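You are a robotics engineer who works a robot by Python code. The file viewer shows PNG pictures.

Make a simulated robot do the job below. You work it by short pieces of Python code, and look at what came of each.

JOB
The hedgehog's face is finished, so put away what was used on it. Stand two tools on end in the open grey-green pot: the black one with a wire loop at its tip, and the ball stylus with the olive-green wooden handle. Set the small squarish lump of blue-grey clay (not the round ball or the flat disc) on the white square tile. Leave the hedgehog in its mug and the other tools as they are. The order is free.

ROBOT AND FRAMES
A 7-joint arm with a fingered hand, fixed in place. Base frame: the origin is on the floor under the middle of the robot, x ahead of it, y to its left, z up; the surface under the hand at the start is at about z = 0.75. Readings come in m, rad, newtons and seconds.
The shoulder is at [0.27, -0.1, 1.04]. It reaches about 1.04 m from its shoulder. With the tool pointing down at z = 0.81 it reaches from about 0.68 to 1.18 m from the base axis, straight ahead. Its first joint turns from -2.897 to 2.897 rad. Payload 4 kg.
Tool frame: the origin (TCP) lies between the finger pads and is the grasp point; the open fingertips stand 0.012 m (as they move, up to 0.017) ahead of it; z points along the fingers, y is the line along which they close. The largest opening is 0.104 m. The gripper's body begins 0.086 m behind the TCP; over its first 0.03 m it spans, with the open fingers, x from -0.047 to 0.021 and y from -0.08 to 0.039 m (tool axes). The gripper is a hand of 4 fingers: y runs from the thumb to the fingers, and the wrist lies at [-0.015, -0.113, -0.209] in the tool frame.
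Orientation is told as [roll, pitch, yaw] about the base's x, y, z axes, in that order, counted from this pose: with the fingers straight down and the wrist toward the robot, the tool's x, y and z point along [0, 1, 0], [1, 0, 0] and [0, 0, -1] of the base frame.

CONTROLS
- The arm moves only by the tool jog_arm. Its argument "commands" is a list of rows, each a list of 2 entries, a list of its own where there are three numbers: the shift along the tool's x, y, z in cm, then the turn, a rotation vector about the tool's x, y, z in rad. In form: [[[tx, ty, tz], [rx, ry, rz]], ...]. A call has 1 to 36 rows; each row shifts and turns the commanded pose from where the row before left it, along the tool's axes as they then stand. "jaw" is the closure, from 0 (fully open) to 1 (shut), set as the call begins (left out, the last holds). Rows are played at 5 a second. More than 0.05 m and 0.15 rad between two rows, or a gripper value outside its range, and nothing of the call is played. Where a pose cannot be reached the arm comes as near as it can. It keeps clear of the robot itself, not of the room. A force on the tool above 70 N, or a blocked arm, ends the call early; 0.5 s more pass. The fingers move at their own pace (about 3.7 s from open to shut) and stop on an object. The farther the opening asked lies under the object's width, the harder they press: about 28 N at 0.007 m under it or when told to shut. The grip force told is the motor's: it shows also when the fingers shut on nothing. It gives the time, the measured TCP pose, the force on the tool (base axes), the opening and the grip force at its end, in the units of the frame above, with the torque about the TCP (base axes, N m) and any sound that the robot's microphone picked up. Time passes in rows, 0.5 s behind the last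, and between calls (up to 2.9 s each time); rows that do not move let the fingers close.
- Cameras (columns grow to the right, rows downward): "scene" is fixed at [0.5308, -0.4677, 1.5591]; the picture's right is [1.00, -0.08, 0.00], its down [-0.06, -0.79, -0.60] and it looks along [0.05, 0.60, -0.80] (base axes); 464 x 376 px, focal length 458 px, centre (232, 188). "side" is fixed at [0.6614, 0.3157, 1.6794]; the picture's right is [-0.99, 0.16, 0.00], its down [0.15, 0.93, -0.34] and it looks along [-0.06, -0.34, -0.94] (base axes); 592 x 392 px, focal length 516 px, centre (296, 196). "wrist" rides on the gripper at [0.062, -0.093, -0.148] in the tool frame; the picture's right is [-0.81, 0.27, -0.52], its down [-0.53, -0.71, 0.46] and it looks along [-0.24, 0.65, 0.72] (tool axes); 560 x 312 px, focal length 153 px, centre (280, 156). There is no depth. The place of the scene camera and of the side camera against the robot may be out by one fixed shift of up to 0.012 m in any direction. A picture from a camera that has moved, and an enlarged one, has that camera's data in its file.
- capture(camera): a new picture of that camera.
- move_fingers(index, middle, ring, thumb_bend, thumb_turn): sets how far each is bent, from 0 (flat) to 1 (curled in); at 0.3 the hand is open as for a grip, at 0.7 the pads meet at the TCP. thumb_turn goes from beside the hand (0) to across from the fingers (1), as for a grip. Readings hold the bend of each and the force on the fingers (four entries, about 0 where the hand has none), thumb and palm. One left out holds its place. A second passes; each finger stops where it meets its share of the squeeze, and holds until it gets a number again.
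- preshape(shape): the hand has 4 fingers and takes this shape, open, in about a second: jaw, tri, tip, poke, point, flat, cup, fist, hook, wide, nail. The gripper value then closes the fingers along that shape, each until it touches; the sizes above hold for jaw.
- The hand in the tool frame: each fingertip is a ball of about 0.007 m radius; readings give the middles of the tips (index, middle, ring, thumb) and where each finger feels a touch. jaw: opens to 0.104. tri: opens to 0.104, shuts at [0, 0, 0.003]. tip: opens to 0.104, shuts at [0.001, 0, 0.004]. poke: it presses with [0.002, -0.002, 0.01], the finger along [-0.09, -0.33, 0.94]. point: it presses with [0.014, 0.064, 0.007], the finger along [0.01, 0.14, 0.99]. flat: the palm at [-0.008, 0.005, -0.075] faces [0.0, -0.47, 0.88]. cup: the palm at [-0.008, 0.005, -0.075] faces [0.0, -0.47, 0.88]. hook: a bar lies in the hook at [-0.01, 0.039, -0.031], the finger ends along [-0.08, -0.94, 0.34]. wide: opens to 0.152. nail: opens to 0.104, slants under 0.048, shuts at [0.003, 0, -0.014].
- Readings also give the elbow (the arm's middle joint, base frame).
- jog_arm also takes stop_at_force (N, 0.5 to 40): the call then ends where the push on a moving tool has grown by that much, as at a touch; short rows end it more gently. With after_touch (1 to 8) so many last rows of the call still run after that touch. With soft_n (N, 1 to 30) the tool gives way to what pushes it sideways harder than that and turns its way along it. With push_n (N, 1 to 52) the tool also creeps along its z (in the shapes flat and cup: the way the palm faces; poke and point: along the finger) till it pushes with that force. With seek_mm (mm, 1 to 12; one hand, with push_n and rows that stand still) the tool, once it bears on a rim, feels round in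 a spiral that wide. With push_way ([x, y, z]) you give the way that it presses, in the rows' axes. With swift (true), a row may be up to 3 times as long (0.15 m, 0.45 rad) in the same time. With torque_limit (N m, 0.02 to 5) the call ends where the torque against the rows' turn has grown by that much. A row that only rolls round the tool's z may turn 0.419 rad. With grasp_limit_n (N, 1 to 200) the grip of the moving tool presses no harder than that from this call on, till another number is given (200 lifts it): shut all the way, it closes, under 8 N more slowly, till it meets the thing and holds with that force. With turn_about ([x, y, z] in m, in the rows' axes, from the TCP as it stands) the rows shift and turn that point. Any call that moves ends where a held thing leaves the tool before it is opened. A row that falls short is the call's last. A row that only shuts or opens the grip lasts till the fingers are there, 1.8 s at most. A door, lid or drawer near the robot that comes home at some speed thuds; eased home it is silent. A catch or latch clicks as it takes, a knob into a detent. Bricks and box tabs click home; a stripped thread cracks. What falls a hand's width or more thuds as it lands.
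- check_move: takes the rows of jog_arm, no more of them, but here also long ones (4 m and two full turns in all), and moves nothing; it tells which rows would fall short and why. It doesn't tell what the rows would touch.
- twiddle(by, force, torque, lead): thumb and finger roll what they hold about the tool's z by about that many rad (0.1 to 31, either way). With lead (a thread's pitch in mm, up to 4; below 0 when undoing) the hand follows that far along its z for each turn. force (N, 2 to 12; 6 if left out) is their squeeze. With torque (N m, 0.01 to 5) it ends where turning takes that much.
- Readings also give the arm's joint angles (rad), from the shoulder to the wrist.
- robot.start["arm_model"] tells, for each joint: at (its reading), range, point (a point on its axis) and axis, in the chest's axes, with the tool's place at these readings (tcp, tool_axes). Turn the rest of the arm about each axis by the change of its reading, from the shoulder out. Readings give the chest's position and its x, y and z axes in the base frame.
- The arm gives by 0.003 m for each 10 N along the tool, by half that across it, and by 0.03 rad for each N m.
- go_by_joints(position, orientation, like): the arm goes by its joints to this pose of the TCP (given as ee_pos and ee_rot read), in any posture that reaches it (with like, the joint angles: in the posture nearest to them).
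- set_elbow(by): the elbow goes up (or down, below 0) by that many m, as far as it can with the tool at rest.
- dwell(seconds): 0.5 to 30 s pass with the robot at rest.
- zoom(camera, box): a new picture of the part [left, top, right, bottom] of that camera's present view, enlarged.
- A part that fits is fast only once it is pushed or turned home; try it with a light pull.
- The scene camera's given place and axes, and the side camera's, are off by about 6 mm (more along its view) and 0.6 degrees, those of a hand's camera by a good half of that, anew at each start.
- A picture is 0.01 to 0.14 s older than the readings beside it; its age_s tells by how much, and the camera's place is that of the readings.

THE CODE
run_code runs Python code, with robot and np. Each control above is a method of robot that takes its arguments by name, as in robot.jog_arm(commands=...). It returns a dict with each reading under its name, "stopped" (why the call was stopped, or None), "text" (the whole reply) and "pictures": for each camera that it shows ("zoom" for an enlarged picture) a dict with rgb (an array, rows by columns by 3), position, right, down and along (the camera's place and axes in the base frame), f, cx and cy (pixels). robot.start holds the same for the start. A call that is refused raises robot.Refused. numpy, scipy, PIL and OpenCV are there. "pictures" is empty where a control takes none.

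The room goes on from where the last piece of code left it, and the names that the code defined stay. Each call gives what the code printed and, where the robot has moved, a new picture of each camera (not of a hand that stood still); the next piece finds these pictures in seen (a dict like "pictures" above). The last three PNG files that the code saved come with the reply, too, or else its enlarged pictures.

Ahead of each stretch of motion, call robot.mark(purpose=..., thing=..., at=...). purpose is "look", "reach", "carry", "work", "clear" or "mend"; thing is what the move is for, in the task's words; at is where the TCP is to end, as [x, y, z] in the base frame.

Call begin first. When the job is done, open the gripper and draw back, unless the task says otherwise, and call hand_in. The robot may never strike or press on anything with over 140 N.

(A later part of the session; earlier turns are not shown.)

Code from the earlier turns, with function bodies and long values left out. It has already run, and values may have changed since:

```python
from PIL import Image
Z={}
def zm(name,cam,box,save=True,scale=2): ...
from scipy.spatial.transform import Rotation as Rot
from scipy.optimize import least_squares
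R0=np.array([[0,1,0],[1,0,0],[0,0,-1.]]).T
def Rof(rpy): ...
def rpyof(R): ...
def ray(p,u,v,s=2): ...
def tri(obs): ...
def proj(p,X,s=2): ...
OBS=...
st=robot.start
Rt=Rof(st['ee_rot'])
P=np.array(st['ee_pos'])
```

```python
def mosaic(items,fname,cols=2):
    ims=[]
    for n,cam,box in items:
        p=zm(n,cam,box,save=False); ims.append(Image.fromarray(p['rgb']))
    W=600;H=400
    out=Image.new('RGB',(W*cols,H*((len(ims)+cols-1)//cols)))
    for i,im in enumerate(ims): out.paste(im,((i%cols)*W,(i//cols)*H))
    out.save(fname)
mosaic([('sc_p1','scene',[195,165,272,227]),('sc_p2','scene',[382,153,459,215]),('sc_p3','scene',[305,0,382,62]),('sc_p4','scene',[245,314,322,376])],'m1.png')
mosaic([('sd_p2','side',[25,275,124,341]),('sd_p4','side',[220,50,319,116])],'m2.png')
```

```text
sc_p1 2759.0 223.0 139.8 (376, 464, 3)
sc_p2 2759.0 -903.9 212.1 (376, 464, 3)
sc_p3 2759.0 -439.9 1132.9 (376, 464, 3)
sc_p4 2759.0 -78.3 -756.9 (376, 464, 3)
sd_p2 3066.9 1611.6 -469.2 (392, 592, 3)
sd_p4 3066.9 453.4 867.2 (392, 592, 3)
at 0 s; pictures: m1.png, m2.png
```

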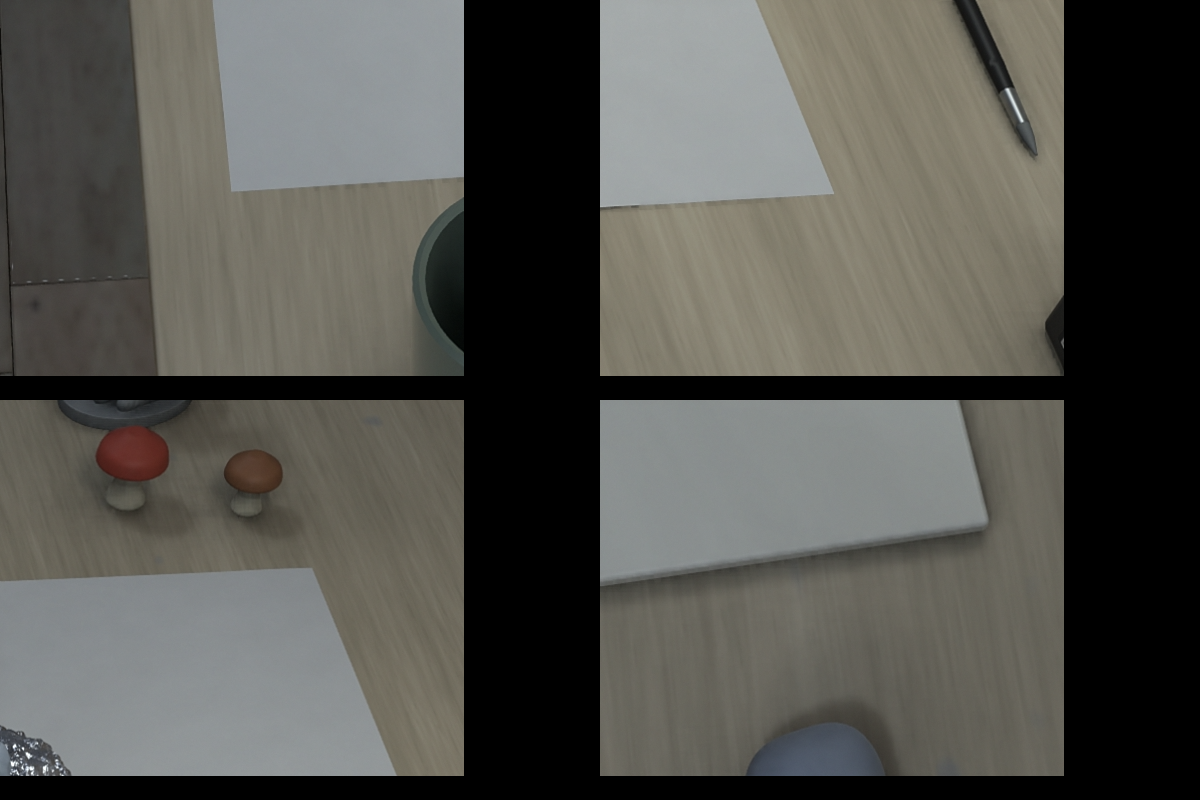

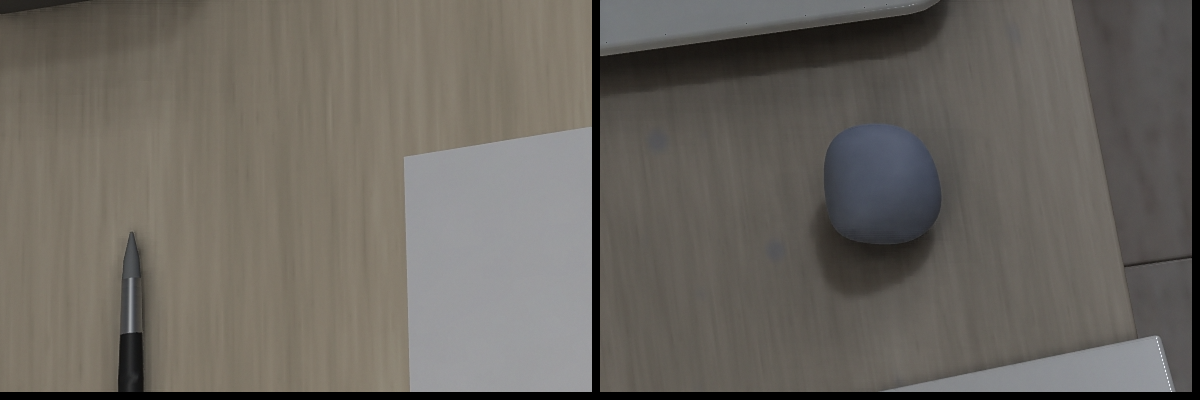

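```python
OBS.update({
'pap1':[('sc_p1',231.5*2,191.5*2),('wr_b',268,153)],
'pap2':[('sc_p2',233.5*2,193.5*2),('sd_p2',404.5*2,156.5*2),('wr_a',744,78)],
'pap3':[('sc_p3',313*2,168*2),('wr_c',636,346)],
'brush':[('sc_p2',436*2,155*2),('sd_p2',132*2,232*2),('wr_hand',431,52)],
'spot':[('sc_p3',374*2,21*2),('wr_c',457,106)],
'spot2':[('sc_p4',346*2,369*2),('sd_p4',175*2,251*2),('wr_b',984,290)],
})
OBS['tileA']=[('sc_tile',115,143),('sd_tile',955,630),('wr_b',616,466)]
OBS['tileB']=[('sc_tile',190,688),('sd_tile',807,94),('wr_b',898,558)]
OBS['tileC']=[('sc_tile',781,599),('sd_tile',223,212),('wr_b',897,189)]
ONTABLE=['pap1','pap2','pap3','spot','spot2','lumpb1']
tipsW=[P+Rt@np.array(t) for t in st['fingertips']]
CTRL=[(tipsW[2],'sc_hand',725,527,1.2),(tipsW[3],'sc_hand',143,481,1.2),(tipsW[1],'sc_hand',714,490,1.5),
      (tipsW[0],'sd_hand',250,590,2.0),
      (tipsW[0],'wr_a',720,267,1.0),(tipsW[1],'wr_a',830,340,1.0)]
def camkey(n): return n[:2]
CAL={'sc':np.zeros(6),'sd':np.zeros(6),'wr':np.zeros(6)}
def corr(p,c):
    B=np.array([p['right'],p['down'],p['along']]).T
    B2=B@Rot.from_rotvec(c[3:]).as_matrix()
    q=dict(p);q['position']=np.array(p['position'])+B@c[:3];q['right'],q['down'],q['along']=B2.T
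    return q
def C(n): return corr(Z[n],CAL[camkey(n)])
ZT=[0.75,0.004]
def bundle(verbose=True):
    keys=list(OBS)
    X0=np.concatenate([np.zeros(18),[0.75]]+[tri(OBS[k])[0] for k in keys])
    def res(x):
        cal={'sc':x[:6],'sd':x[6:12],'wr':x[12:18]};zt=x[18];r=[]
        cache={}
        def g(n):
            if n not in cache: cache[n]=corr(Z[n],cal[camkey(n)])
            return cache[n]
        for i,k in enumerate(keys):
            X=x[19+3*i:22+3*i]
            for n,u,v in OBS[k]:
                p=g(n);d=(X-p['position'])@p['along']
                sig=np.hypot(1.0,0.0003*2*p['f']/d)
                r+=list((proj(p,X)-[u,v])/sig)
            if k in ONTABLE: r.append((X[2]-zt)/0.0007)
        for X,n,u,v,s in CTRL:
            p=g(n);d=(X-p['position'])@p['along']
            r+=list((proj(p,X)-[u,v])/(s*1e-3*2*p['f']/d))
        for k in('sc','sd'): r+=list(cal[k][:3]/[0.007,0.007,0.01])+list(cal[k][3:]/0.008)
        r+=list(cal['wr'][:3]/[0.0025,0.0025,0.004])+list(cal['wr'][3:]/0.0045)
        r.append((zt-ZT[0])/ZT[1])
        return np.array(r)
    s=least_squares(res,X0,x_scale=0.001,loss='soft_l1',f_scale=2)
    x=s.x;CAL['sc'],CAL['sd'],CAL['wr']=x[:6],x[6:12],x[12:18]
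    cov=np.linalg.inv(s.jac.T@s.jac);sd=np.sqrt(np.diag(cov))
    PT={k:x[19+3*i:22+3*i] for i,k in enumerate(keys)}
    if verbose:
        print(CAL,'zt',x[18],sd[18],'cost',s.cost,len(s.fun),np.abs(s.fun).max())
        for i,k in enumerate(keys): print(k,PT[k],sd[19+3*i:22+3*i])
    return PT
PT=bundle()
def onz(n,u,v,z):
    o,d=ray(C(n),u,v);return o+d*(z-o[2])/d[2]
def tric(obs):
    A=np.zeros((3,3));b=np.zeros(3);rs=[]
    for n,u,v in obs:
        o,d=ray(C(n),u,v);M=np.eye(3)-np.outer(d,d);A+=M;b+=M@o;rs.append((o,M))
    X=np.linalg.solve(A,b)
    return X,[float(round(np.linalg.norm(M@(X-o))*1000,1)) for o,M in rs]
```

```text
{'sc': array([-0.0055, -0.0044, -0.0026, -0.0083, -0.0005, -0.0063]), 'sd': array([ 0.0028, -0.0067, -0.0019, -0.0016,  0.0001, -0.0092]), 'wr': array([ 0.0025, -0.001 , -0.0025, -0.0051, -0.0014,  0.0038])} zt 0.7522151209183512 0.002180715695624525 cost 15.090343558630195 149 2.085932614563012
ball [0.6978 0.1177 0.7578] [0.0013 0.0011 0.0022]
looptip [0.7343 0.0949 0.7546] [0.0015 0.0013 0.0022]
loopj [0.7468 0.0978 0.7548] [0.0015 0.0013 0.0022]
steeltip [0.7342 0.0702 0.7538] [0.0015 0.0014 0.0022]
steelend [0.881  0.0752 0.7532] [0.0023 0.0017 0.0023]
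blackbutt [0.8717 0.1299 0.7597] [0.0022 0.0015 0.0022]
blackfront [0.7548 0.0999 0.7554] [0.0016 0.0013 0.0022]
olivebutt [0.8002 0.1944 0.7584] [0.0018 0.0012 0.0022]
olivefront [0.7158 0.1311 0.7581] [0.0014 0.0012 0.0022]
tileA [ 0.5261 -0.0601  0.7566] [0.0014 0.0019 0.0022]
tileB [ 0.5372 -0.2082  0.7569] [0.0018 0.0028 0.0022]
tileC [ 0.685  -0.197   0.7576] [0.0019 0.0028 0.0023]
lumpb1 [0.7454 0.2507 0.7522] [0.0015 0.0011 0.0022]
needle [0.6484 0.339  0.7566] [0.0013 0.0014 0.0022]
hookbutt [0.7924 0.2199 0.7563] [0.0017 0.0012 0.0022]
darkend [0.7064 0.2559 0.7578] [0.0013 0.0011 0.0022]
pap1 [0.5729 0.1155 0.7521] [0.001  0.0011 0.0022]
pap2 [0.9916 0.1185 0.7523] [0.0029 0.0018 0.0023]
pap3 [0.9878 0.7103 0.7523] [0.0035 0.0039 0.0023]
brush [1.0711 0.1291 0.7548] [0.0034 0.0021 0.0024]
spot [1.0507 0.8375 0.7522] [0.0042 0.0049 0.0023]
spot2 [ 0.6627 -0.264   0.7523] [0.002  0.0032 0.0022]
at 0 s; pictures: none, as the robot has not moved
```

```python
# pot: fit inner rim circle
rim_in={'sc_pot':[(270,262),(649,280),(450,115),(472,429),(320,160),(600,180),(335,378),(600,383)],
        'sd_pot':[(361,355),(826,350),(597,133),(592,570)]}
rim_in['sc_pot']=rim_in['sc_pot'][:4]
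def fitc(d):
    def r(x): return [np.linalg.norm(onz(n,u,v,x[2])[:2]-x[:2])-x[3] for n in d for u,v in d[n]]
    s=least_squares(r,[0.65,0,0.84,0.035],x_scale=0.001);return s.x,s.fun
print('rim in',*fitc(rim_in))
print('rim out',*fitc({'sc_pot':[(248,265),(670,285),(450,98),(472,450)],'sd_pot':[(335,355),(852,350),(597,108),(592,596)]}))
POT=fitc(rim_in)[0]
for z in (0.752,0.756,0.76,0.765,0.77):
    print(z,[np.linalg.norm(onz(n,u,v,z)[:2]-POT[:2]).round(4) for n,u,v in[('sd_pot',620,337),('sd_pot',796,441),('sd_pot',720,365),('sc_pot',420,370),('sc_pot',525,415)]],
      [np.linalg.norm(onz(n,u,v,z)[:2]-POT[:2]).round(4) for n,u,v in[('sd_pot',620,727),('sc_pot',430,664)]])
zt=0.752
LT=[tric([('sc_lump',390,366),('sd_lump',680,369),('wr_a',181,328)]),tric([('sc_lump',487,401),('sd_lump',553,310)]),tric([('sc_lump',531,396),('sd_lump',492,326)]),tric([('sc_lump',530,337),('sd_lump',484,434),('wr_a',212,250)]),tric([('sc_lump',428,319),('sd_lump',624,471),('wr_a',160,283)])]
print('lump top',*LT,sep='\n')
LB=[onz('sd_lump',u,v,zt) for u,v in[(724,364),(555,289),(484,309),(473,447),(658,491)]]
print('lump base',*LB,sep='\n')
print('lump base wr',onz('wr_a',134,302,zt),'sc',onz('sc_lump',487,451,zt),onz('sc_lump',537,444,zt))
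DARK=[onz('sd_lump',u,v,zt+0.005) for u,v in[(994,356),(772,502),(560,650),(350,783)]];print('dark',DARK, tric([('sc_lump',731,143),('wr_a',120,42)]))
HOOK=[PT['hookbutt'],onz('sd_tools',1018,503,zt+.004),onz('sd_tools',1127,431,zt+.004)];print('hook',HOOK)
def wid(n,a,b,z): return np.linalg.norm(onz(n,*a,z)-onz(n,*b,z))
print('widths black',wid('sd_tools',(440,293),(453,326),.757),wid('sd_tools',(140,400),(162,455),.759),'olive',wid('sd_tools',(660,500),(702,543),.758),wid('sd_tools',(785,378),(822,418),.758))
print('mug base',onz('sc_mug',405,585,zt),'nose',tric([('sc_mug',435,398),('wr_hand',118,62)]))
print('mug rim',[onz('sc_mug',u,v,0.86) for u,v in[(293,300),(575,320),(440,402)]], 'ear',[onz('sc_mug',447,70,z) for z in(0.9,0.92,0.94)])
print('tile c',(PT['tileA']+PT['tileC'])/2)
AM=st['arm_model'];CH=np.array(st['chest position']);CA=np.array(st['chest axes']).T
q0=np.array(AM['at']);QR=np.array(AM['range']);AP=np.array(AM['point']);AX=np.array(AM['axis']);AX/=np.linalg.norm(AX,axis=1)[:,None]
def fk(q,pts=False):
    R=np.eye(3);t=np.zeros(3);out=[]
    for i in range(7):
        out.append(CH+CA@(R@AP[i]+t))
        Ri=Rot.from_rotvec(AX[i]*(q[i]-q0[i])).as_matrix()
        t=t+R@(AP[i]-Ri@AP[i]);R=R@Ri
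    p=CH+CA@(R@np.array(AM['tcp'])+t);Rr=CA@R@np.array(AM['tool_axes']).T
    return (p,Rr,out) if pts else (p,Rr)
print(fk(q0,True))
```

```text
rim in [0.6618 0.0096 0.8414 0.0358] [ 0.0001 -0.0001 -0.0001 -0.0001  0.0002  0.     -0.     -0.    ]
rim out [0.6618 0.0095 0.8412 0.0399] [ 0.     -0.0002  0.0001  0.0001  0.0001 -0.0001  0.      0.    ]
0.752 [np.float64(0.0336), np.float64(0.0328), np.float64(0.0328), np.float64(0.0343), np.float64(0.0331)] [np.float64(0.0354), np.float64(0.0354)]
0.756 [np.float64(0.0322), np.float64(0.0323), np.float64(0.0317), np.float64(0.0317), np.float64(0.031)] [np.float64(0.0366), np.float64(0.0376)]
0.76 [np.float64(0.0308), np.float64(0.0319), np.float64(0.0306), np.float64(0.0291), np.float64(0.0289)] [np.float64(0.0377), np.float64(0.0399)]
0.765 [np.float64(0.029), np.float64(0.0314), np.float64(0.0292), np.float64(0.0259), np.float64(0.0264)] [np.float64(0.0391), np.float64(0.0426)]
0.77 [np.float64(0.0272), np.float64(0.031), np.float64(0.0279), np.float64(0.0227), np.float64(0.0241)] [np.float64(0.0405), np.float64(0.0454)]
lump top
(array([0.7507, 0.2512, 0.7623]), [0.1, 0.2, 0.1])
(array([0.7678, 0.2402, 0.7629]), [0.1, 0.1])
(array([0.7767, 0.2411, 0.7628]), [0.1, 0.1])
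(array([0.779 , 0.2556, 0.7635]), [0.2, 0.3, 0.3])
(array([0.7603, 0.2633, 0.762 ]), [0.1, 0.4, 0.5])
lump base
[0.7455 0.2507 0.752 ]
[0.7686 0.2365 0.752 ]
[0.7791 0.2377 0.752 ]
[0.7827 0.2565 0.752 ]
[0.7569 0.2667 0.752 ]
lump base wr [0.7567 0.266  0.752 ] sc [0.7687 0.2369 0.752 ] [0.7788 0.238  0.752 ]
dark [array([0.7063, 0.2559, 0.757 ]), array([0.7404, 0.2709, 0.757 ]), array([0.7726, 0.2861, 0.757 ]), array([0.8038, 0.2992, 0.757 ])] (array([0.8315, 0.3115, 0.7574]), [0.1, 0.1])
hook [array([0.7924, 0.2199, 0.7563]), array([0.6884, 0.1688, 0.756 ]), array([0.6644, 0.1577, 0.756 ])]
widths black 0.0075286289177456354 0.012448553612251617 olive 0.012423160483366944 0.011368024660353446
mug base [0.756  0.3738 0.752 ] nose (array([0.7512, 0.3632, 0.8318]), [3.0, 3.0])
mug rim [array([0.7119, 0.3779, 0.86  ]), array([0.7896, 0.3641, 0.86  ]), array([0.7462, 0.3327, 0.86  ])] ear [array([0.7583, 0.4249, 0.9   ]), array([0.7513, 0.3981, 0.92  ]), array([0.7443, 0.3713, 0.94  ])]
tile c [ 0.6055 -0.1286  0.7571]
(array([0.5448, 0.2058, 1.0617]), array([[-0.    ,  1.    ,  0.0003],
       [ 1.    , -0.    ,  0.    ],
       [ 0.    ,  0.0003, -1.    ]]), [array([ 0.2703, -0.1003,  0.8962]), array([ 0.2703, -0.1003,  1.0402]), array([ 0.2657, -0.1084,  1.167 ]), array([ 0.2743, -0.0926,  1.466 ]), array([0.3324, 0.0125, 1.4252]), array([0.4312, 0.1907, 1.2709]), array([0.4734, 0.1907, 1.215 ])])
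at 0 s; pictures: none, as the robot has not moved
```

```python
from scipy.spatial.transform import Slerp
D=np.deg2rad
CMD={'p':np.array(st['ee_pos']),'R':Rof(st['ee_rot'])}
def rows_from(poses,p0=None,R0_=None):
    p=CMD['p'] if p0 is None else p0;R=CMD['R'] if R0_ is None else R0_;rows=[]
    for pn,Rn in poses:
        rows.append([list(map(float,R.T@(np.array(pn)-p)*100)),list(map(float,Rot.from_matrix(R.T@Rn).as_rotvec()))]);p,R=np.array(pn),Rn
    return rows
def ik(p,R,qi,w=0.02):
    def r(q):
        pp,RR=fk(q);return np.r_[(pp-p)*10,Rot.from_matrix(RR@R.T).as_rotvec()*2,w*(q-qi)]
    s=least_squares(r,np.clip(qi,QR[:,0]+1e-3,QR[:,1]-1e-3),bounds=(QR[:,0],QR[:,1]));return s.x,np.linalg.norm(s.fun[:6])
def follow(poses,q,n=8):
    p,R=fk(q);out=[]
    for pn,Rn in poses:
        sl=Slerp([0,1],Rot.from_matrix([R,Rn]))
        for t in np.linspace(0,1,n+1)[1:]:
            q,e=ik(p+(np.array(pn)-p)*t,sl(t).as_matrix(),q)
        p,R=np.array(pn),Rn;out.append((q,e))
    return out
def Ryaw(y): return Rof([0,0,D(y)])
def Rtilt(y,t): return Ryaw(y)@Rot.from_rotvec([0,-D(t),0]).as_matrix()   # t>0: +x tool goes down
print(Rtilt(0,62))
gB=np.array([0.775,0.105,0.76]);gO=np.array([0.735,0.145,0.76]);pp=np.array([0.662,0.01,0.87])
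for name,poses in {
 'blackA':[(gB,Ryaw(-76))],'oliveA':[(gO,Ryaw(-53))],'blackB':[(gB+[.08,.02,0],Ryaw(104))],'oliveB':[(gO+[.05,.04,0],Ryaw(127))],
 'lump66':[([0.766,0.251,0.76],Ryaw(64))],'lump-22':[([0.766,0.251,0.76],Ryaw(-22))],'lump-116':[([0.766,0.251,0.76],Ryaw(-116))]}.items():
    q,e=follow(poses,q0)[-1];print(name,q.round(2),round(e,3),'elbow',fk(q,True)[2][3].round(2))
    print('   ',robot.check_move(commands=rows_from(poses))['text'])
for y in(-76,-50,-25,0,30,60,90):
    poses=[(gB,Ryaw(-76)),(gB+[0,0,.15],Ryaw(-76)),(pp+[0,0,.1],Rtilt(y,65)),(pp,Rtilt(y,65))]
    q,e=follow(poses,q0)[-1];pts=fk(q,True)[2];print(y,q.round(2),round(e,3),'elbow',pts[3].round(2),'wrist',pts[5].round(2))
    print('   ',robot.check_move(commands=rows_from(poses))['text'])
```

```text
[[ 0.      1.      0.    ]
 [ 0.4695  0.     -0.8829]
 [-0.8829  0.     -0.4695]]
blackA [-0.73  0.88 -0.19  1.8  -0.64  0.83  2.44] 0.0 elbow [0.54 0.13 1.28]
    every row is in reach
fingertips at the last pose, as now bent (base frame): [[0.794, 0.052, 0.758], [0.778, 0.047, 0.757], [0.762, 0.043, 0.761], [0.76, 0.164, 0.76]]
oliveA [-0.86  0.81 -0.19  1.97 -0.94  0.64  2.49] 0.0 elbow [0.5  0.15 1.3 ]
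    every row is in reach
fingertips at the last pose, as now bent (base frame): [[0.774, 0.104, 0.758], [0.761, 0.093, 0.757], [0.748, 0.083, 0.761], [0.699, 0.194, 0.759]]
blackB [-0.39  1.01 -0.32  1.5  -2.02 -1.08  0.76] 0.0 elbow [0.63 0.03 1.23]
    every row is in reach
fingertips at the last pose, as now bent (base frame): [[0.834, 0.182, 0.759], [0.851, 0.187, 0.758], [0.867, 0.191, 0.762], [0.869, 0.07, 0.76]]
oliveB [-0.48  0.98 -0.23  1.53 -2.22 -1.12  0.62] 0.0 elbow [0.61 0.06 1.24]
    every row is in reach
fingertips at the last pose, as now bent (base frame): [[0.744, 0.229, 0.759], [0.757, 0.24, 0.758], [0.771, 0.251, 0.762], [0.82, 0.14, 0.76]]
lump66 [-0.02  0.94  0.62  1.92 -2.86  0.1   2.03] 0.0 elbow [ 0.63 -0.07  1.27]
    every row is in reach
fingertips at the last pose, as now bent (base frame): [[0.785, 0.308, 0.759], [0.801, 0.301, 0.758], [0.816, 0.294, 0.762], [0.739, 0.2, 0.76]]
lump-22 [-0.92  0.85 -0.19  1.85 -1.21  0.49  2.31] 0.0 elbow [0.49 0.17 1.29]
    every row is in reach
fingertips at the last pose, as now bent (base frame): [[0.821, 0.237, 0.759], [0.816, 0.22, 0.758], [0.809, 0.205, 0.762], [0.71, 0.275, 0.76]]
lump-116 [-0.79  1.12 -0.14  1.2  -0.13  1.43  2.77] 0.0 elbow [0.56 0.18 1.19]
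    every row is in reach
fingertips at the last pose, as now bent (base frame): [[0.745, 0.198, 0.759], [0.73, 0.204, 0.758], [0.714, 0.212, 0.762], [0.791, 0.306, 0.76]]
-76 [-0.5   0.93 -0.06  1.63 -0.44  1.73  1.55] 0.0 elbow [0.59 0.07 1.26] wrist [0.81 0.16 0.97]
    every row is in reach
fingertips at the last pose, as now bent (base frame): [[0.675, -0.045, 0.865], [0.668, -0.048, 0.879], [0.664, -0.049, 0.897], [0.645, 0.068, 0.87]]
-50 [-0.64  0.86 -0.06  1.8  -0.71  1.55  1.48] 0.0 elbow [0.55 0.11 1.29] wrist [0.73 0.21 0.97]
    every row is in reach
fingertips at the last pose, as now bent (base frame): [[0.699, -0.033, 0.865], [0.693, -0.039, 0.88], [0.69, -0.041, 0.897], [0.622, 0.055, 0.87]]
-25 [-0.78  0.78 -0.07  2.02 -1.    1.36  1.52] 0.0 elbow [0.5  0.13 1.31] wrist [0.64 0.22 0.97]
    every row is in reach
fingertips at the last pose, as now bent (base frame): [[0.714, -0.013, 0.865], [0.711, -0.021, 0.88], [0.71, -0.024, 0.897], [0.607, 0.035, 0.87]]
0 [-0.9   0.71 -0.1   2.28 -1.37  1.19  1.67] 0.0 elbow [0.46 0.14 1.34] wrist [0.55 0.19 0.97]
    every row is in reach
fingertips at the last pose, as now bent (base frame): [[0.719, 0.011, 0.865], [0.72, 0.003, 0.88], [0.72, 0.0, 0.897], [0.602, 0.01, 0.87]]
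30 [-1.01  0.68 -0.21  2.57 -1.99  1.14  1.98] 0.046 elbow [0.44 0.15 1.35] wrist [0.48 0.12 0.97]
    would fall short: row 3, 4 (row 3: joint 4 at its end (1 is at the shoulder); short by 0.007 m and 0.07 rad; no clear posture reaches the last pose from here; it does with the tool turned by [-0.052, 0.105, -0.244] rad about the base axes)
fingertips at the last pose, as now bent (base frame): [[0.712, 0.04, 0.865], [0.717, 0.034, 0.88], [0.718, 0.031, 0.897], [0.611, -0.02, 0.87]]
60 [-1.6   1.07 -0.97  2.57 -2.69  0.75  2.62] 0.732 elbow [0.29 0.28 1.22] wrist [0.49 0.1  0.96]
    would fall short: row 3, 4 (row 3: joint 4 at its end (1 is at the shoulder); short by 0.046 m and 0.698 rad; no clear posture reaches the last pose from here; it does with the tool turned by [-0.192, 0.105, -0.471] rad about the base axes)
fingertips at the last pose, as now bent (base frame): [[0.69, 0.062, 0.865], [0.698, 0.059, 0.88], [0.701, 0.057, 0.897], [0.634, -0.041, 0.87]]
90 [ 1.3   1.55  1.28  2.57 -2.86  0.37 -0.04] 0.687 elbow [ 0.42 -0.5   1.04] wrist [ 0.56 -0.16  0.96]
    would fall short: row 3, 4 (row 3: joint 4 at its end (1 is at the shoulder); short by 0.07 m and 1.274 rad; no clear posture reaches the last pose from here; it does with the tool turned by [0.157, 0.367, 0.332] rad about the base axes)
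fingertips at the last pose, as now bent (base frame): [[0.662, 0.07, 0.865], [0.67, 0.071, 0.88], [0.673, 0.071, 0.897], [0.663, -0.047, 0.87]]
at 0 s; pictures: scene, wrist, side
```

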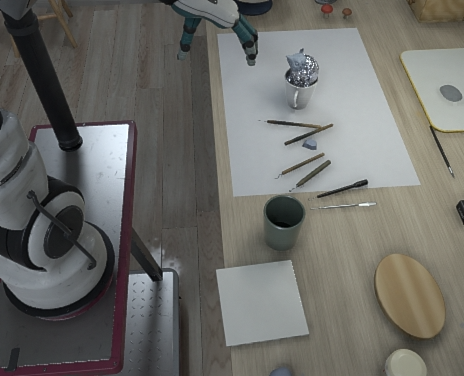

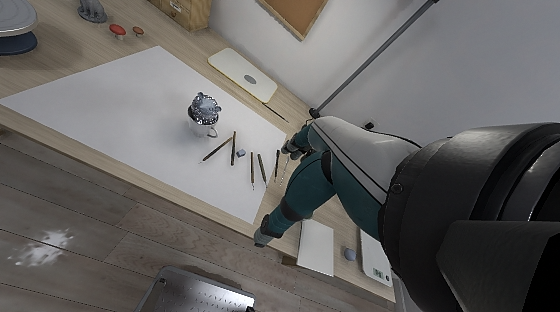

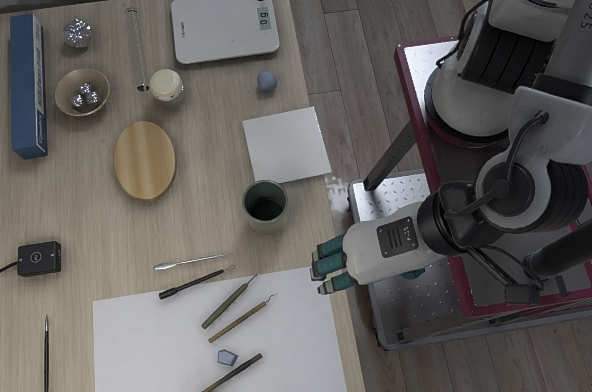

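```python
from scipy.interpolate import CubicSpline, PchipInterpolator
LAST={'r':st}
def upd(r,show=True):
    LAST['r']=r;CMD['p']=np.array(r['ee_pos']);CMD['R']=Rof(r['ee_rot'])
    if show: print(r['text'])
    return r
def path(way,v=0.035,w=0.11,nmin=3):
    ps=[CMD['p']]+[np.array(a,float) for a,b in way];Rs=[CMD['R']]+[b for a,b in way]
    L=[0]
    for i in range(1,len(ps)):
        L.append(L[-1]+max(np.linalg.norm(ps[i]-ps[i-1])/v,Rot.from_matrix(Rs[i-1].T@Rs[i]).magnitude()/w,1e-3))
    L=np.array(L);sp=PchipInterpolator(L,np.array(ps))
    rv=PchipInterpolator(L,np.array([Rot.from_matrix(Rs[0].T@R).as_rotvec() for R in Rs]))
    n=max(nmin,int(np.ceil(L[-1]))+2)
    while True:
        vel=np.minimum(1,np.minimum(np.arange(n)+0.7,np.arange(n)[::-1]+0.5)/2.5);s=np.cumsum(vel)/vel.sum()*L[-1]
        poses=[(sp(x),Rs[0]@Rot.from_rotvec(rv(x)).as_matrix()) for x in s];rows=rows_from(poses)
        if max(np.linalg.norm(r[0]) for r in rows)<4.8 and max(np.linalg.norm(r[1]) for r in rows)<0.145: return rows
        n+=1
aO=PT['olivebutt']-PT['ball'];aO[2]=0;aO/=np.linalg.norm(aO);yO=np.degrees(np.arctan2(aO[1],aO[0]))-90
gO=PT['olivefront']+aO*0.025;RO=Ryaw(yO);print(yO,gO)
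tO=gO-RO@np.array([0.003,0,0]);tO[2]=0.752
robot.mark(purpose='reach',thing='ball stylus with the olive-green wooden handle',at=list(map(float,tO)))
upd(robot.preshape(shape='nail'))
h=tO.copy();h[2]=0.80
rows=path([([h[0]-0.025,h[1]+0.008,0.89],Ryaw(yO+5)),(h,RO)],v=0.028);print(len(rows))
print(robot.check_move(commands=rows)['text'])
r=upd(robot.jog_arm(commands=rows,jaw=0.77))
```

```text
-53.16704763025503 [0.7358 0.1461 0.7581]
time: 0.9
ee_pos: [0.5461, 0.2045, 1.0599]
ee_rot: [-0.001, 0.001, -0.001]
ft_force: [0.0, -0.3, 0.9]
wrist_torque: [-0.01, 0.01, 0.0]
gripper_width: 0.1029
grasp_force: 0.1
shape: nail
bend: [0.31, 0.9, 0.92, 0.3, 0.97]
finger forces: [0.1, 0.0, 0.0, 0.0, 0.1, 0.1]
fingertips: [[0.0011, 0.0585, 0.003], [-0.0091, -0.0032, -0.0424], [-0.0249, -0.0072, -0.0497], [-0.001, -0.0591, 0.0014]]
joint angles: [-1.058, -0.075, 0.005, 2.293, -0.85, 0.773, 1.648]
elbow: [0.2729, -0.093, 1.4657]
chest position: [0.2717, -0.0005, 1.0391]
chest axes: [[1.0, 0.0, -0.0014], [0.0, 1.0, 0.0003], [0.0014, -0.0003, 1.0]]
14
every row is in reach
fingertips at the last pose, as now bent (base frame): [[0.768, 0.101, 0.799], [0.723, 0.144, 0.844], [0.708, 0.137, 0.852], [0.697, 0.194, 0.8]]
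time: 4.7
ee_pos: [0.7331, 0.1454, 0.8011]
ee_rot: [0.0, 0.004, -0.924]
ft_force: [1.2, 0.4, 0.5]
wrist_torque: [0.0, 0.0, -0.01]
gripper_width: 0.0229
grasp_force: 0.1
shape: nail
bend: [0.71, 0.93, 0.95, 0.5, 1.0]
finger forces: [0.1, 0.0, 0.0, 0.0, 0.0, 0.0]
fingertips: [[0.0016, 0.0192, -0.0132], [-0.0093, -0.0041, -0.047], [-0.0254, -0.0072, -0.055], [0.0013, -0.0202, -0.014]]
joint angles: [-0.878, 0.717, -0.215, 1.998, -0.869, 0.681, 2.393]
elbow: [0.4751, 0.1297, 1.3346]
joints allow a turn about the tool's z of: [2.443, -0.524]
chest position: [0.2717, -0.0008, 1.039]
chest axes: [[1.0, 0.0, -0.0017], [0.0, 1.0, -0.0002], [0.0017, 0.0002, 1.0]]
at 5 s; pictures: scene, wrist, side
```

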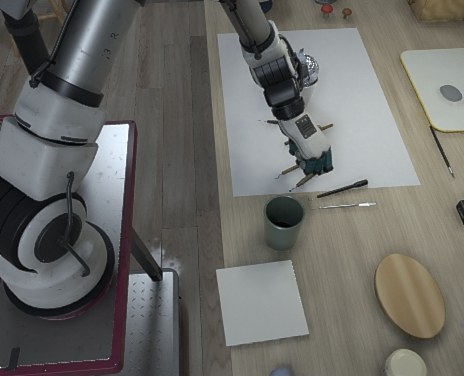

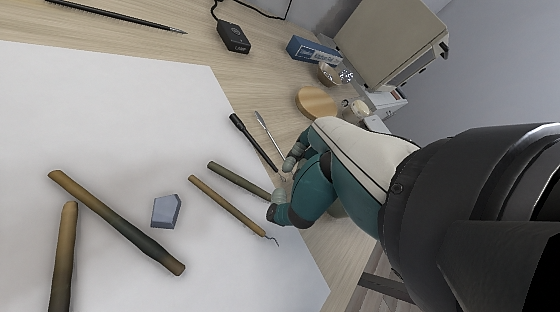

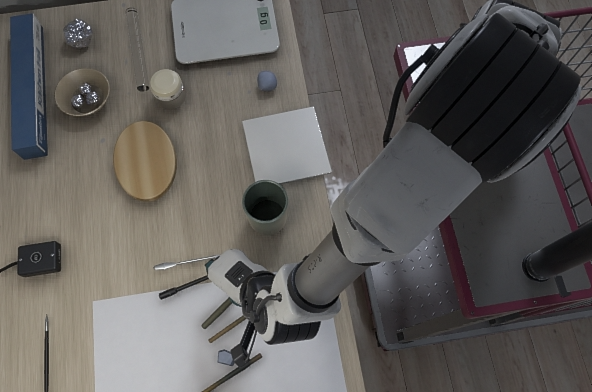

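```python
from PIL import ImageDraw
def overlay(n,pts,s=2,circ=None):
    p=C(n);im=Image.fromarray(p['rgb']);im=im.resize((im.width*s,im.height*s),Image.LANCZOS);d=ImageDraw.Draw(im)
    for X in pts:
        u,v=proj(p,X,s);d.line([u-4,v,u+4,v],fill=(255,0,0));d.line([u,v-4,u,v+4],fill=(255,0,0))
    for X,rr in (circ or []):
        u,v=proj(p,X,s);q=rr*s*p['f']/((X-p['position'])@p['along']);d.ellipse([u-q,v-q,u+q,v+q],outline=(255,255,0))
    im.save(n+'.png')
def tipsw(): return [CMD['p']+CMD['R']@np.array(t) for t in LAST['r']['fingertips']]
zm('wr2_a','wrist',[140,105,340,250],save=False);zm('sc2_a','scene',[268,125,355,195],save=False);zm('wr2_b','wrist',[230,140,340,230],save=False)
T2=tipsw()
for n in('wr2_a','sc2_a','wr2_b'): overlay(n,list(PT.values())+[x[0] for x in LT],circ=[(T2[0],0.0075),(T2[3],0.008)])
```

```text
wr2_a 328.7 366.1 109.7 (312, 560, 3)
sc2_a 2441.9 -192.0 337.3 (376, 464, 3)
wr2_b 529.5 262.7 55.5 (312, 560, 3)
at 5 s; pictures: wr2_a.png, sc2_a.png, wr2_b.png
```

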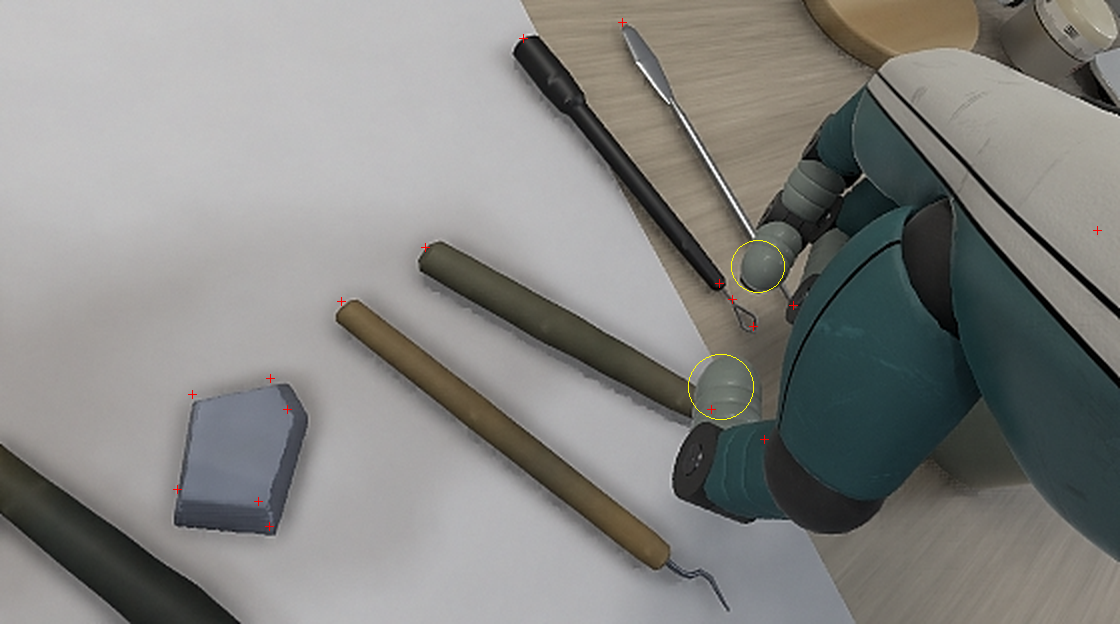

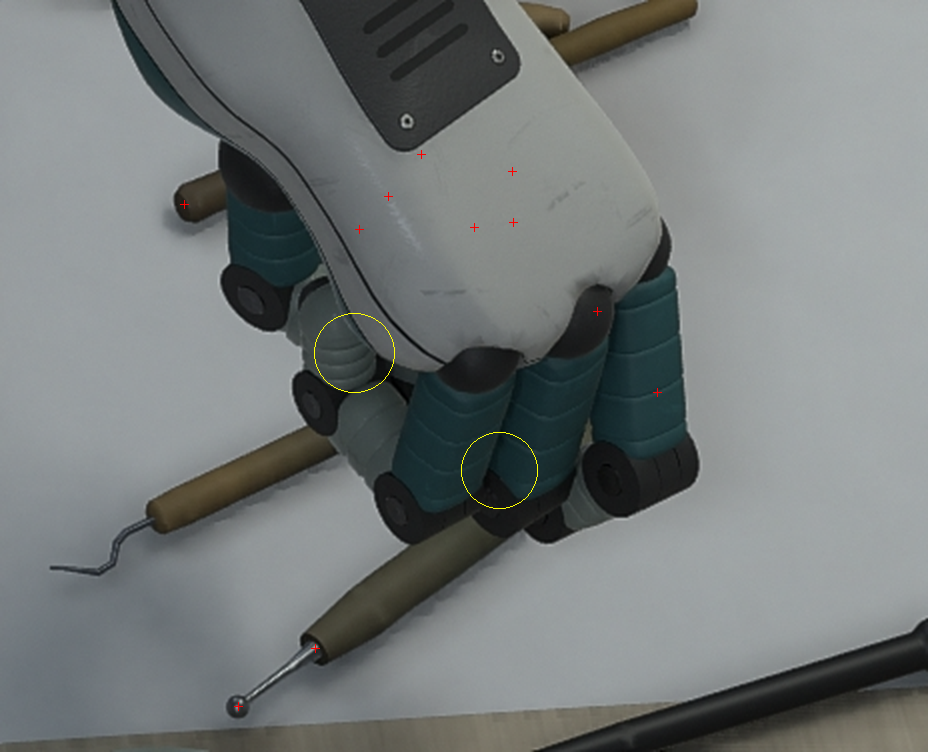

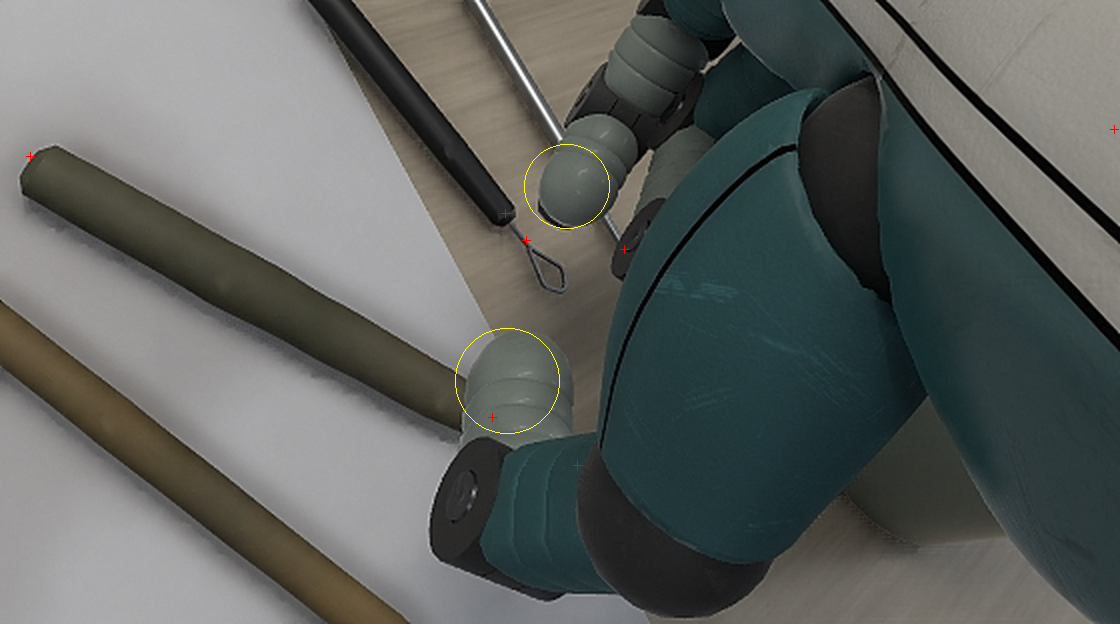

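```python
OBS['lumpb1'].append(('wr2_a',275,535))
OBS['lumpb5']=[('sd_lump',658,490),('wr_a',134,302),('wr2_a',174,525)];ONTABLE.append('lumpb5')
OBS['lumpt4']=[('sc_lump',530,337),('sd_lump',484,434),('wr_a',212,250),('wr2_a',194,402)]
OBS['loopj'].append(('wr2_b',528,246));OBS['looptip'].append(('wr2_b',559,292));OBS['steelend'].append(('wr2_a',626,26))
OBS['hooktip']=[('sd_tools',1127,431),('wr_tools',584,547),('wr2_a',729,610),('sc2_a',50,568)]
OBS['olivebutt'].append(('wr2_b',33,166));OBS['hookbutt'].append(('wr2_a',344,308));OBS['blackbutt'].append(('wr2_a',525,44))
CTRL+=[(T2[0],'wr2_b',578,186,0.6),(T2[3],'wr2_b',519,378,1.0)]
PT=bundle()
```

```text
{'sc': array([-0.0053, -0.0037, -0.0014, -0.0073, -0.0018, -0.0046]), 'sd': array([ 0.0027, -0.0056, -0.0014, -0.0016,  0.0016, -0.0092]), 'wr': array([ 0.0014, -0.0014, -0.0028, -0.0069, -0.0025,  0.0043])} zt 0.7510155172895979 0.0010411648708650077 cost 24.467012251109924 190 2.2570109738825455
ball [0.6968 0.1188 0.7567] [0.0005 0.0006 0.001 ]
looptip [0.7333 0.0961 0.7529] [0.0004 0.0006 0.001 ]
loopj [0.7459 0.0988 0.7536] [0.0004 0.0006 0.001 ]
steeltip [0.7331 0.0712 0.7525] [0.0005 0.0006 0.0011]
steelend [0.8798 0.076  0.7521] [0.0007 0.0009 0.0011]
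blackbutt [0.8707 0.1308 0.7582] [0.0007 0.0008 0.001 ]
blackfront [0.7537 0.1009 0.7542] [0.0005 0.0007 0.0011]
olivebutt [0.7993 0.1955 0.757 ] [0.0006 0.0007 0.001 ]
olivefront [0.7148 0.1322 0.757 ] [0.0005 0.0006 0.0011]
tileA [ 0.5249 -0.059   0.7557] [0.0006 0.0008 0.0011]
tileB [ 0.5359 -0.2072  0.7559] [0.0009 0.0009 0.0011]
tileC [ 0.6837 -0.1961  0.7563] [0.0009 0.0009 0.0012]
lumpb1 [0.7443 0.2517 0.7512] [0.0007 0.0006 0.001 ]
needle [0.6476 0.3404 0.7555] [0.0009 0.0008 0.0012]
hookbutt [0.7914 0.2209 0.7551] [0.0007 0.0007 0.0011]
darkend [0.7054 0.257  0.7568] [0.0007 0.0007 0.0011]
pap1 [0.5719 0.1168 0.751 ] [0.0005 0.0006 0.001 ]
pap2 [0.9905 0.1193 0.7508] [0.0009 0.0011 0.0011]
pap3 [0.9874 0.7116 0.7511] [0.0022 0.0018 0.0012]
brush [1.0702 0.1299 0.7529] [0.0011 0.0013 0.0013]
spot [1.0503 0.8387 0.751 ] [0.0027 0.0021 0.0012]
spot2 [ 0.6613 -0.2631  0.7511] [0.001  0.001  0.0011]
lumpb5 [0.7559 0.2674 0.751 ] [0.0007 0.0007 0.0011]
lumpt4 [0.7782 0.2569 0.7623] [0.0007 0.0007 0.0011]
hooktip [0.6633 0.1586 0.755 ] [0.0005 0.0005 0.0009]
at 5 s; pictures: none, as the robot has not moved
```

```python
ZERO=[[0,0,0],[0,0,0]]
def brief(r):
    upd(r,False);print(r['time'],'stop',r['stopped'],'pos',r['ee_pos'],'rot',r['ee_rot'],'F',r['ft_force'],'w',r['gripper_width'],'gf',r['grasp_force'],'ff',r['finger forces'],'tips',r['fingertips'][0],r['fingertips'][3])
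    known=('time','ee_','ft_force','wrist_torque','gripper_w','grasp_f','shape','bend','finger forces','fingertips','joint','elbow','chest')
    for l in r['text'].split('\n'):
        if not l.startswith(known): print('   ',l)
    return r
gO=PT['olivefront']+aO*0.024
tO=gO-RO@np.array([0.002,-0.0005,0]);tO[2]=0.7505
brief(robot.jog_arm(commands=path([(tO,RO)],v=0.015)))
r=brief(robot.jog_arm(commands=[ZERO]*3,push_n=3))
```

```text
6.4 stop None pos [0.7321, 0.145, 0.7526] rot [0.004, -0.004, -0.933] F [-0.6, 0.9, 0.1] w 0.0229 gf 0.0 ff [0.1, 0.0, 0.0, 0.0, 0.0, 0.0] tips [0.0016, 0.0192, -0.0132] [0.0013, -0.0202, -0.014]
7.4 stop None pos [0.7324, 0.1458, 0.7488] rot [0.004, -0.004, -0.933] F [-0.1, 0.5, 1.3] w 0.0229 gf 0.0 ff [0.1, 0.1, 0.1, 0.1, 0.2, 0.1] tips [0.0016, 0.0192, -0.0132] [0.0013, -0.0202, -0.014]
    mean force: [0.17, -0.06, -0.05]
at 7 s; pictures: scene, wrist, side
```

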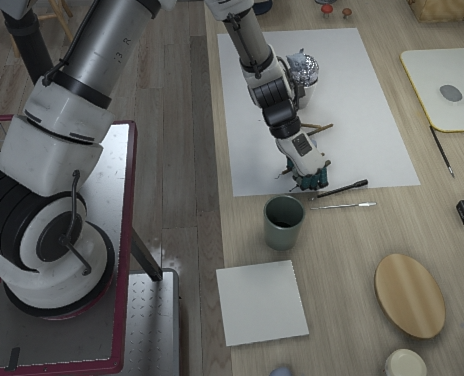

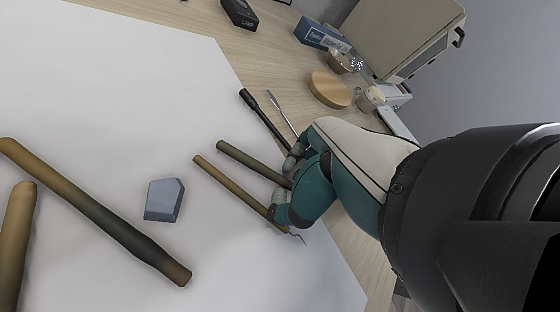

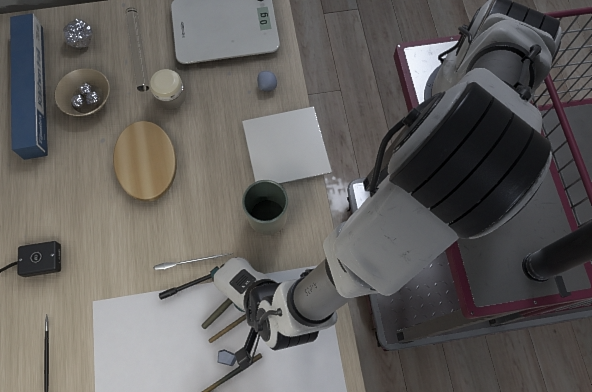

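```python
zm('wr3_b','wrist',[230,140,340,240],save=False);zm('sc3_a','scene',[268,138,355,208],save=False)
T3=tipsw()
for n in('wr3_b','sc3_a'): overlay(n,list(PT.values())+[gO],circ=[(T3[0],0.007),(T3[3],0.008)])
```

```text
wr3_b 476.6 264.4 49.9 (312, 560, 3)
sc3_a 2441.9 -192.0 268.0 (376, 464, 3)
at 7 s; pictures: wr3_b.png, sc3_a.png
```

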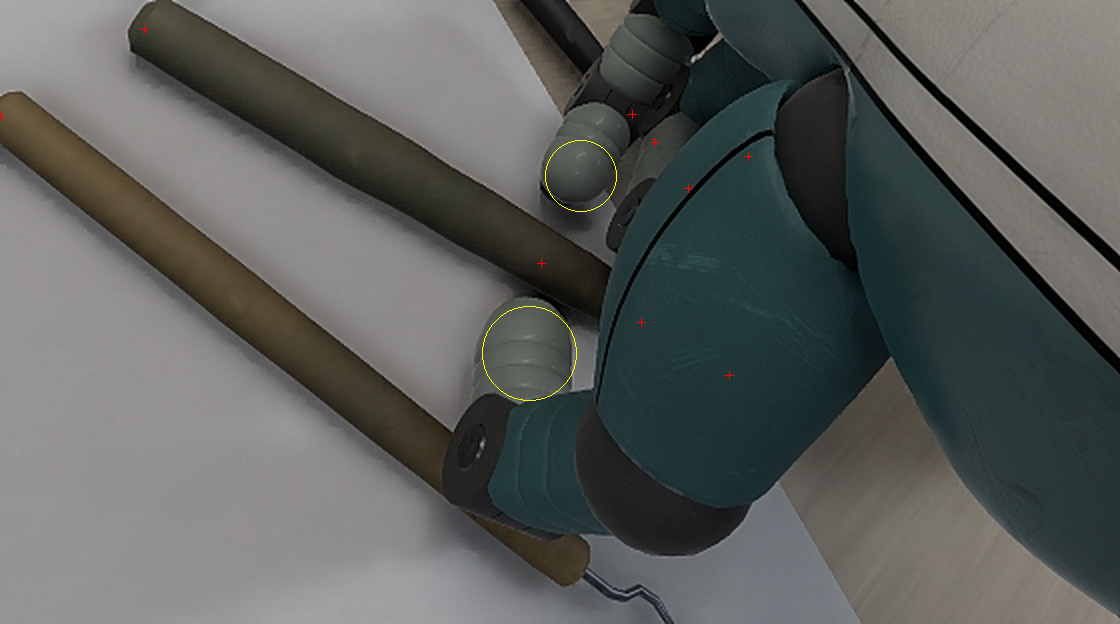

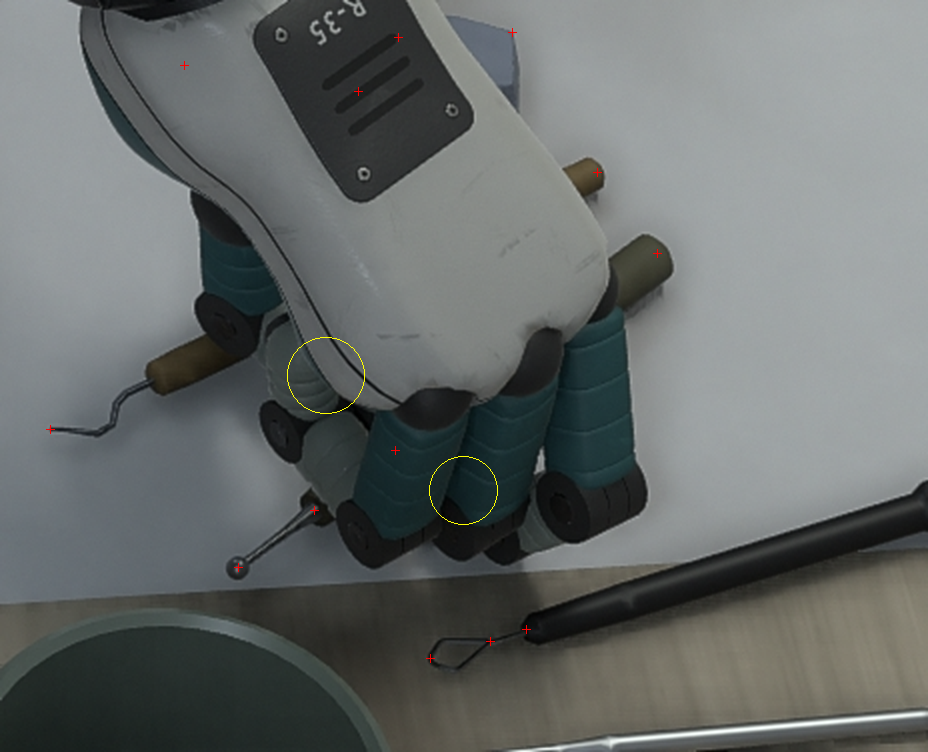

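```python
def totool(X): return CMD['R'].T@(X-CMD['p'])
def onx(n,u,v,x):
    o,d=ray(C(n),u,v);o=totool(o);d=CMD['R'].T@d;return o+d*(x-o[0])/d[0]
for x in(0.008,0.011,0.014): print('thumb IP +x',onx('wr3_b',473,445,x))
for x in(-0.006,-0.009,-0.012): print('thumb IP -x',onx('sc3_a',226,325,x))
print(totool(tric([('wr3_b',522,470),('sc3_a',258,306)])[0]), 'index DIP',totool(tric([('wr3_b',632,100),('sc3_a',520,530)])[0]))
print('hook',totool(onz('sd_tools',1018,503,0.755)),totool(PT['hookbutt']))
r=brief(robot.jog_arm(commands=[ZERO]*5,push_n=3))
```

```text
thumb IP +x [ 0.008  -0.0407 -0.019 ]
thumb IP +x [ 0.011  -0.0435 -0.0261]
thumb IP +x [ 0.014  -0.0463 -0.0333]
thumb IP -x [-0.006  -0.0427 -0.0159]
thumb IP -x [-0.009  -0.0403 -0.0205]
thumb IP -x [-0.012  -0.0379 -0.0251]
[-0.0002 -0.0404 -0.0198] index DIP [-0.0014  0.0371 -0.0204]
hook [-0.0218 -0.0461 -0.0065] [ 0.0921 -0.0252 -0.006 ]
8.7 stop None pos [0.7331, 0.1458, 0.7463] rot [-0.001, -0.003, -0.931] F [0.7, 0.5, 2.9] w 0.0236 gf 0.0 ff [0.0, 0.0, 0.0, 0.0, 2.5, 0.0] tips [0.0016, 0.0192, -0.0132] [0.0021, -0.0202, -0.0145]
    mean force: [-0.35, 0.02, 1.5]
    touch: [-, -, -, [0.0009, -0.0408, -0.0122]]
at 9 s; pictures: scene, wrist, side
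```

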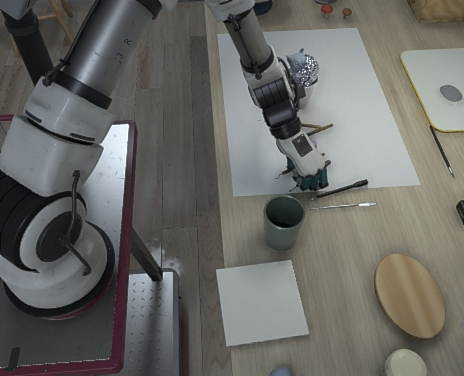

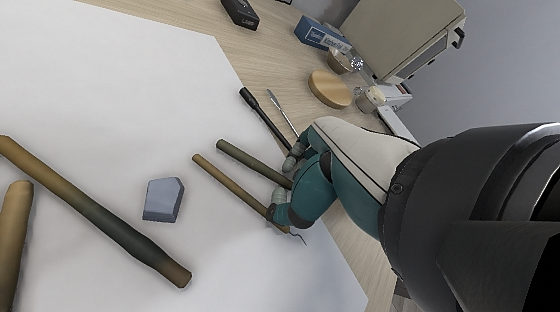

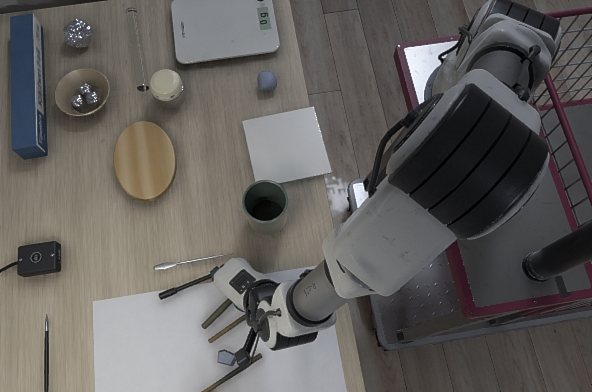

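```python
r=brief(robot.jog_arm(commands=[[[0,0,0],[0.035,0,0]]]*2,turn_about=[0,0.003,-0.012]))
if r['finger forces'][4]<0.8:
    r=brief(robot.jog_arm(commands=[ZERO]*2,jaw=1.0,grasp_limit_n=6))
zm('wr4_b','wrist',[230,140,340,240],save=False)
T4=tipsw()
overlay('wr4_b',list(PT.values())+[gO],circ=[(T4[0],0.007),(T4[3],0.008)])
```

```text
9.5 stop None pos [0.733, 0.147, 0.7459] rot [0.0, 0.063, -0.93] F [-0.2, -0.6, 0.3] w 0.0237 gf 0.0 ff [0.0, 0.0, 0.1, 0.1, 0.0, 0.2] tips [0.0016, 0.0192, -0.0132] [0.0033, -0.0211, -0.0145]
11.4 stop None pos [0.7331, 0.1468, 0.7461] rot [0.0, 0.065, -0.932] F [0.3, 1.5, 0.8] w 0.0045 gf 5.8 ff [5.6, 0.1, 0.0, 0.0, 5.4, 0.0] tips [0.0044, 0.0078, -0.0131] [0.0023, -0.0138, -0.0149]
    mean force: [-0.05, 0.04, 0.09]
    touch: [[0.0021, 0.003, -0.0094], -, -, [0.0019, -0.0065, -0.0115]]
wr4_b 476.6 264.4 49.9 (312, 560, 3)
at 11 s; pictures: scene, wrist, side, wr4_b.png
```

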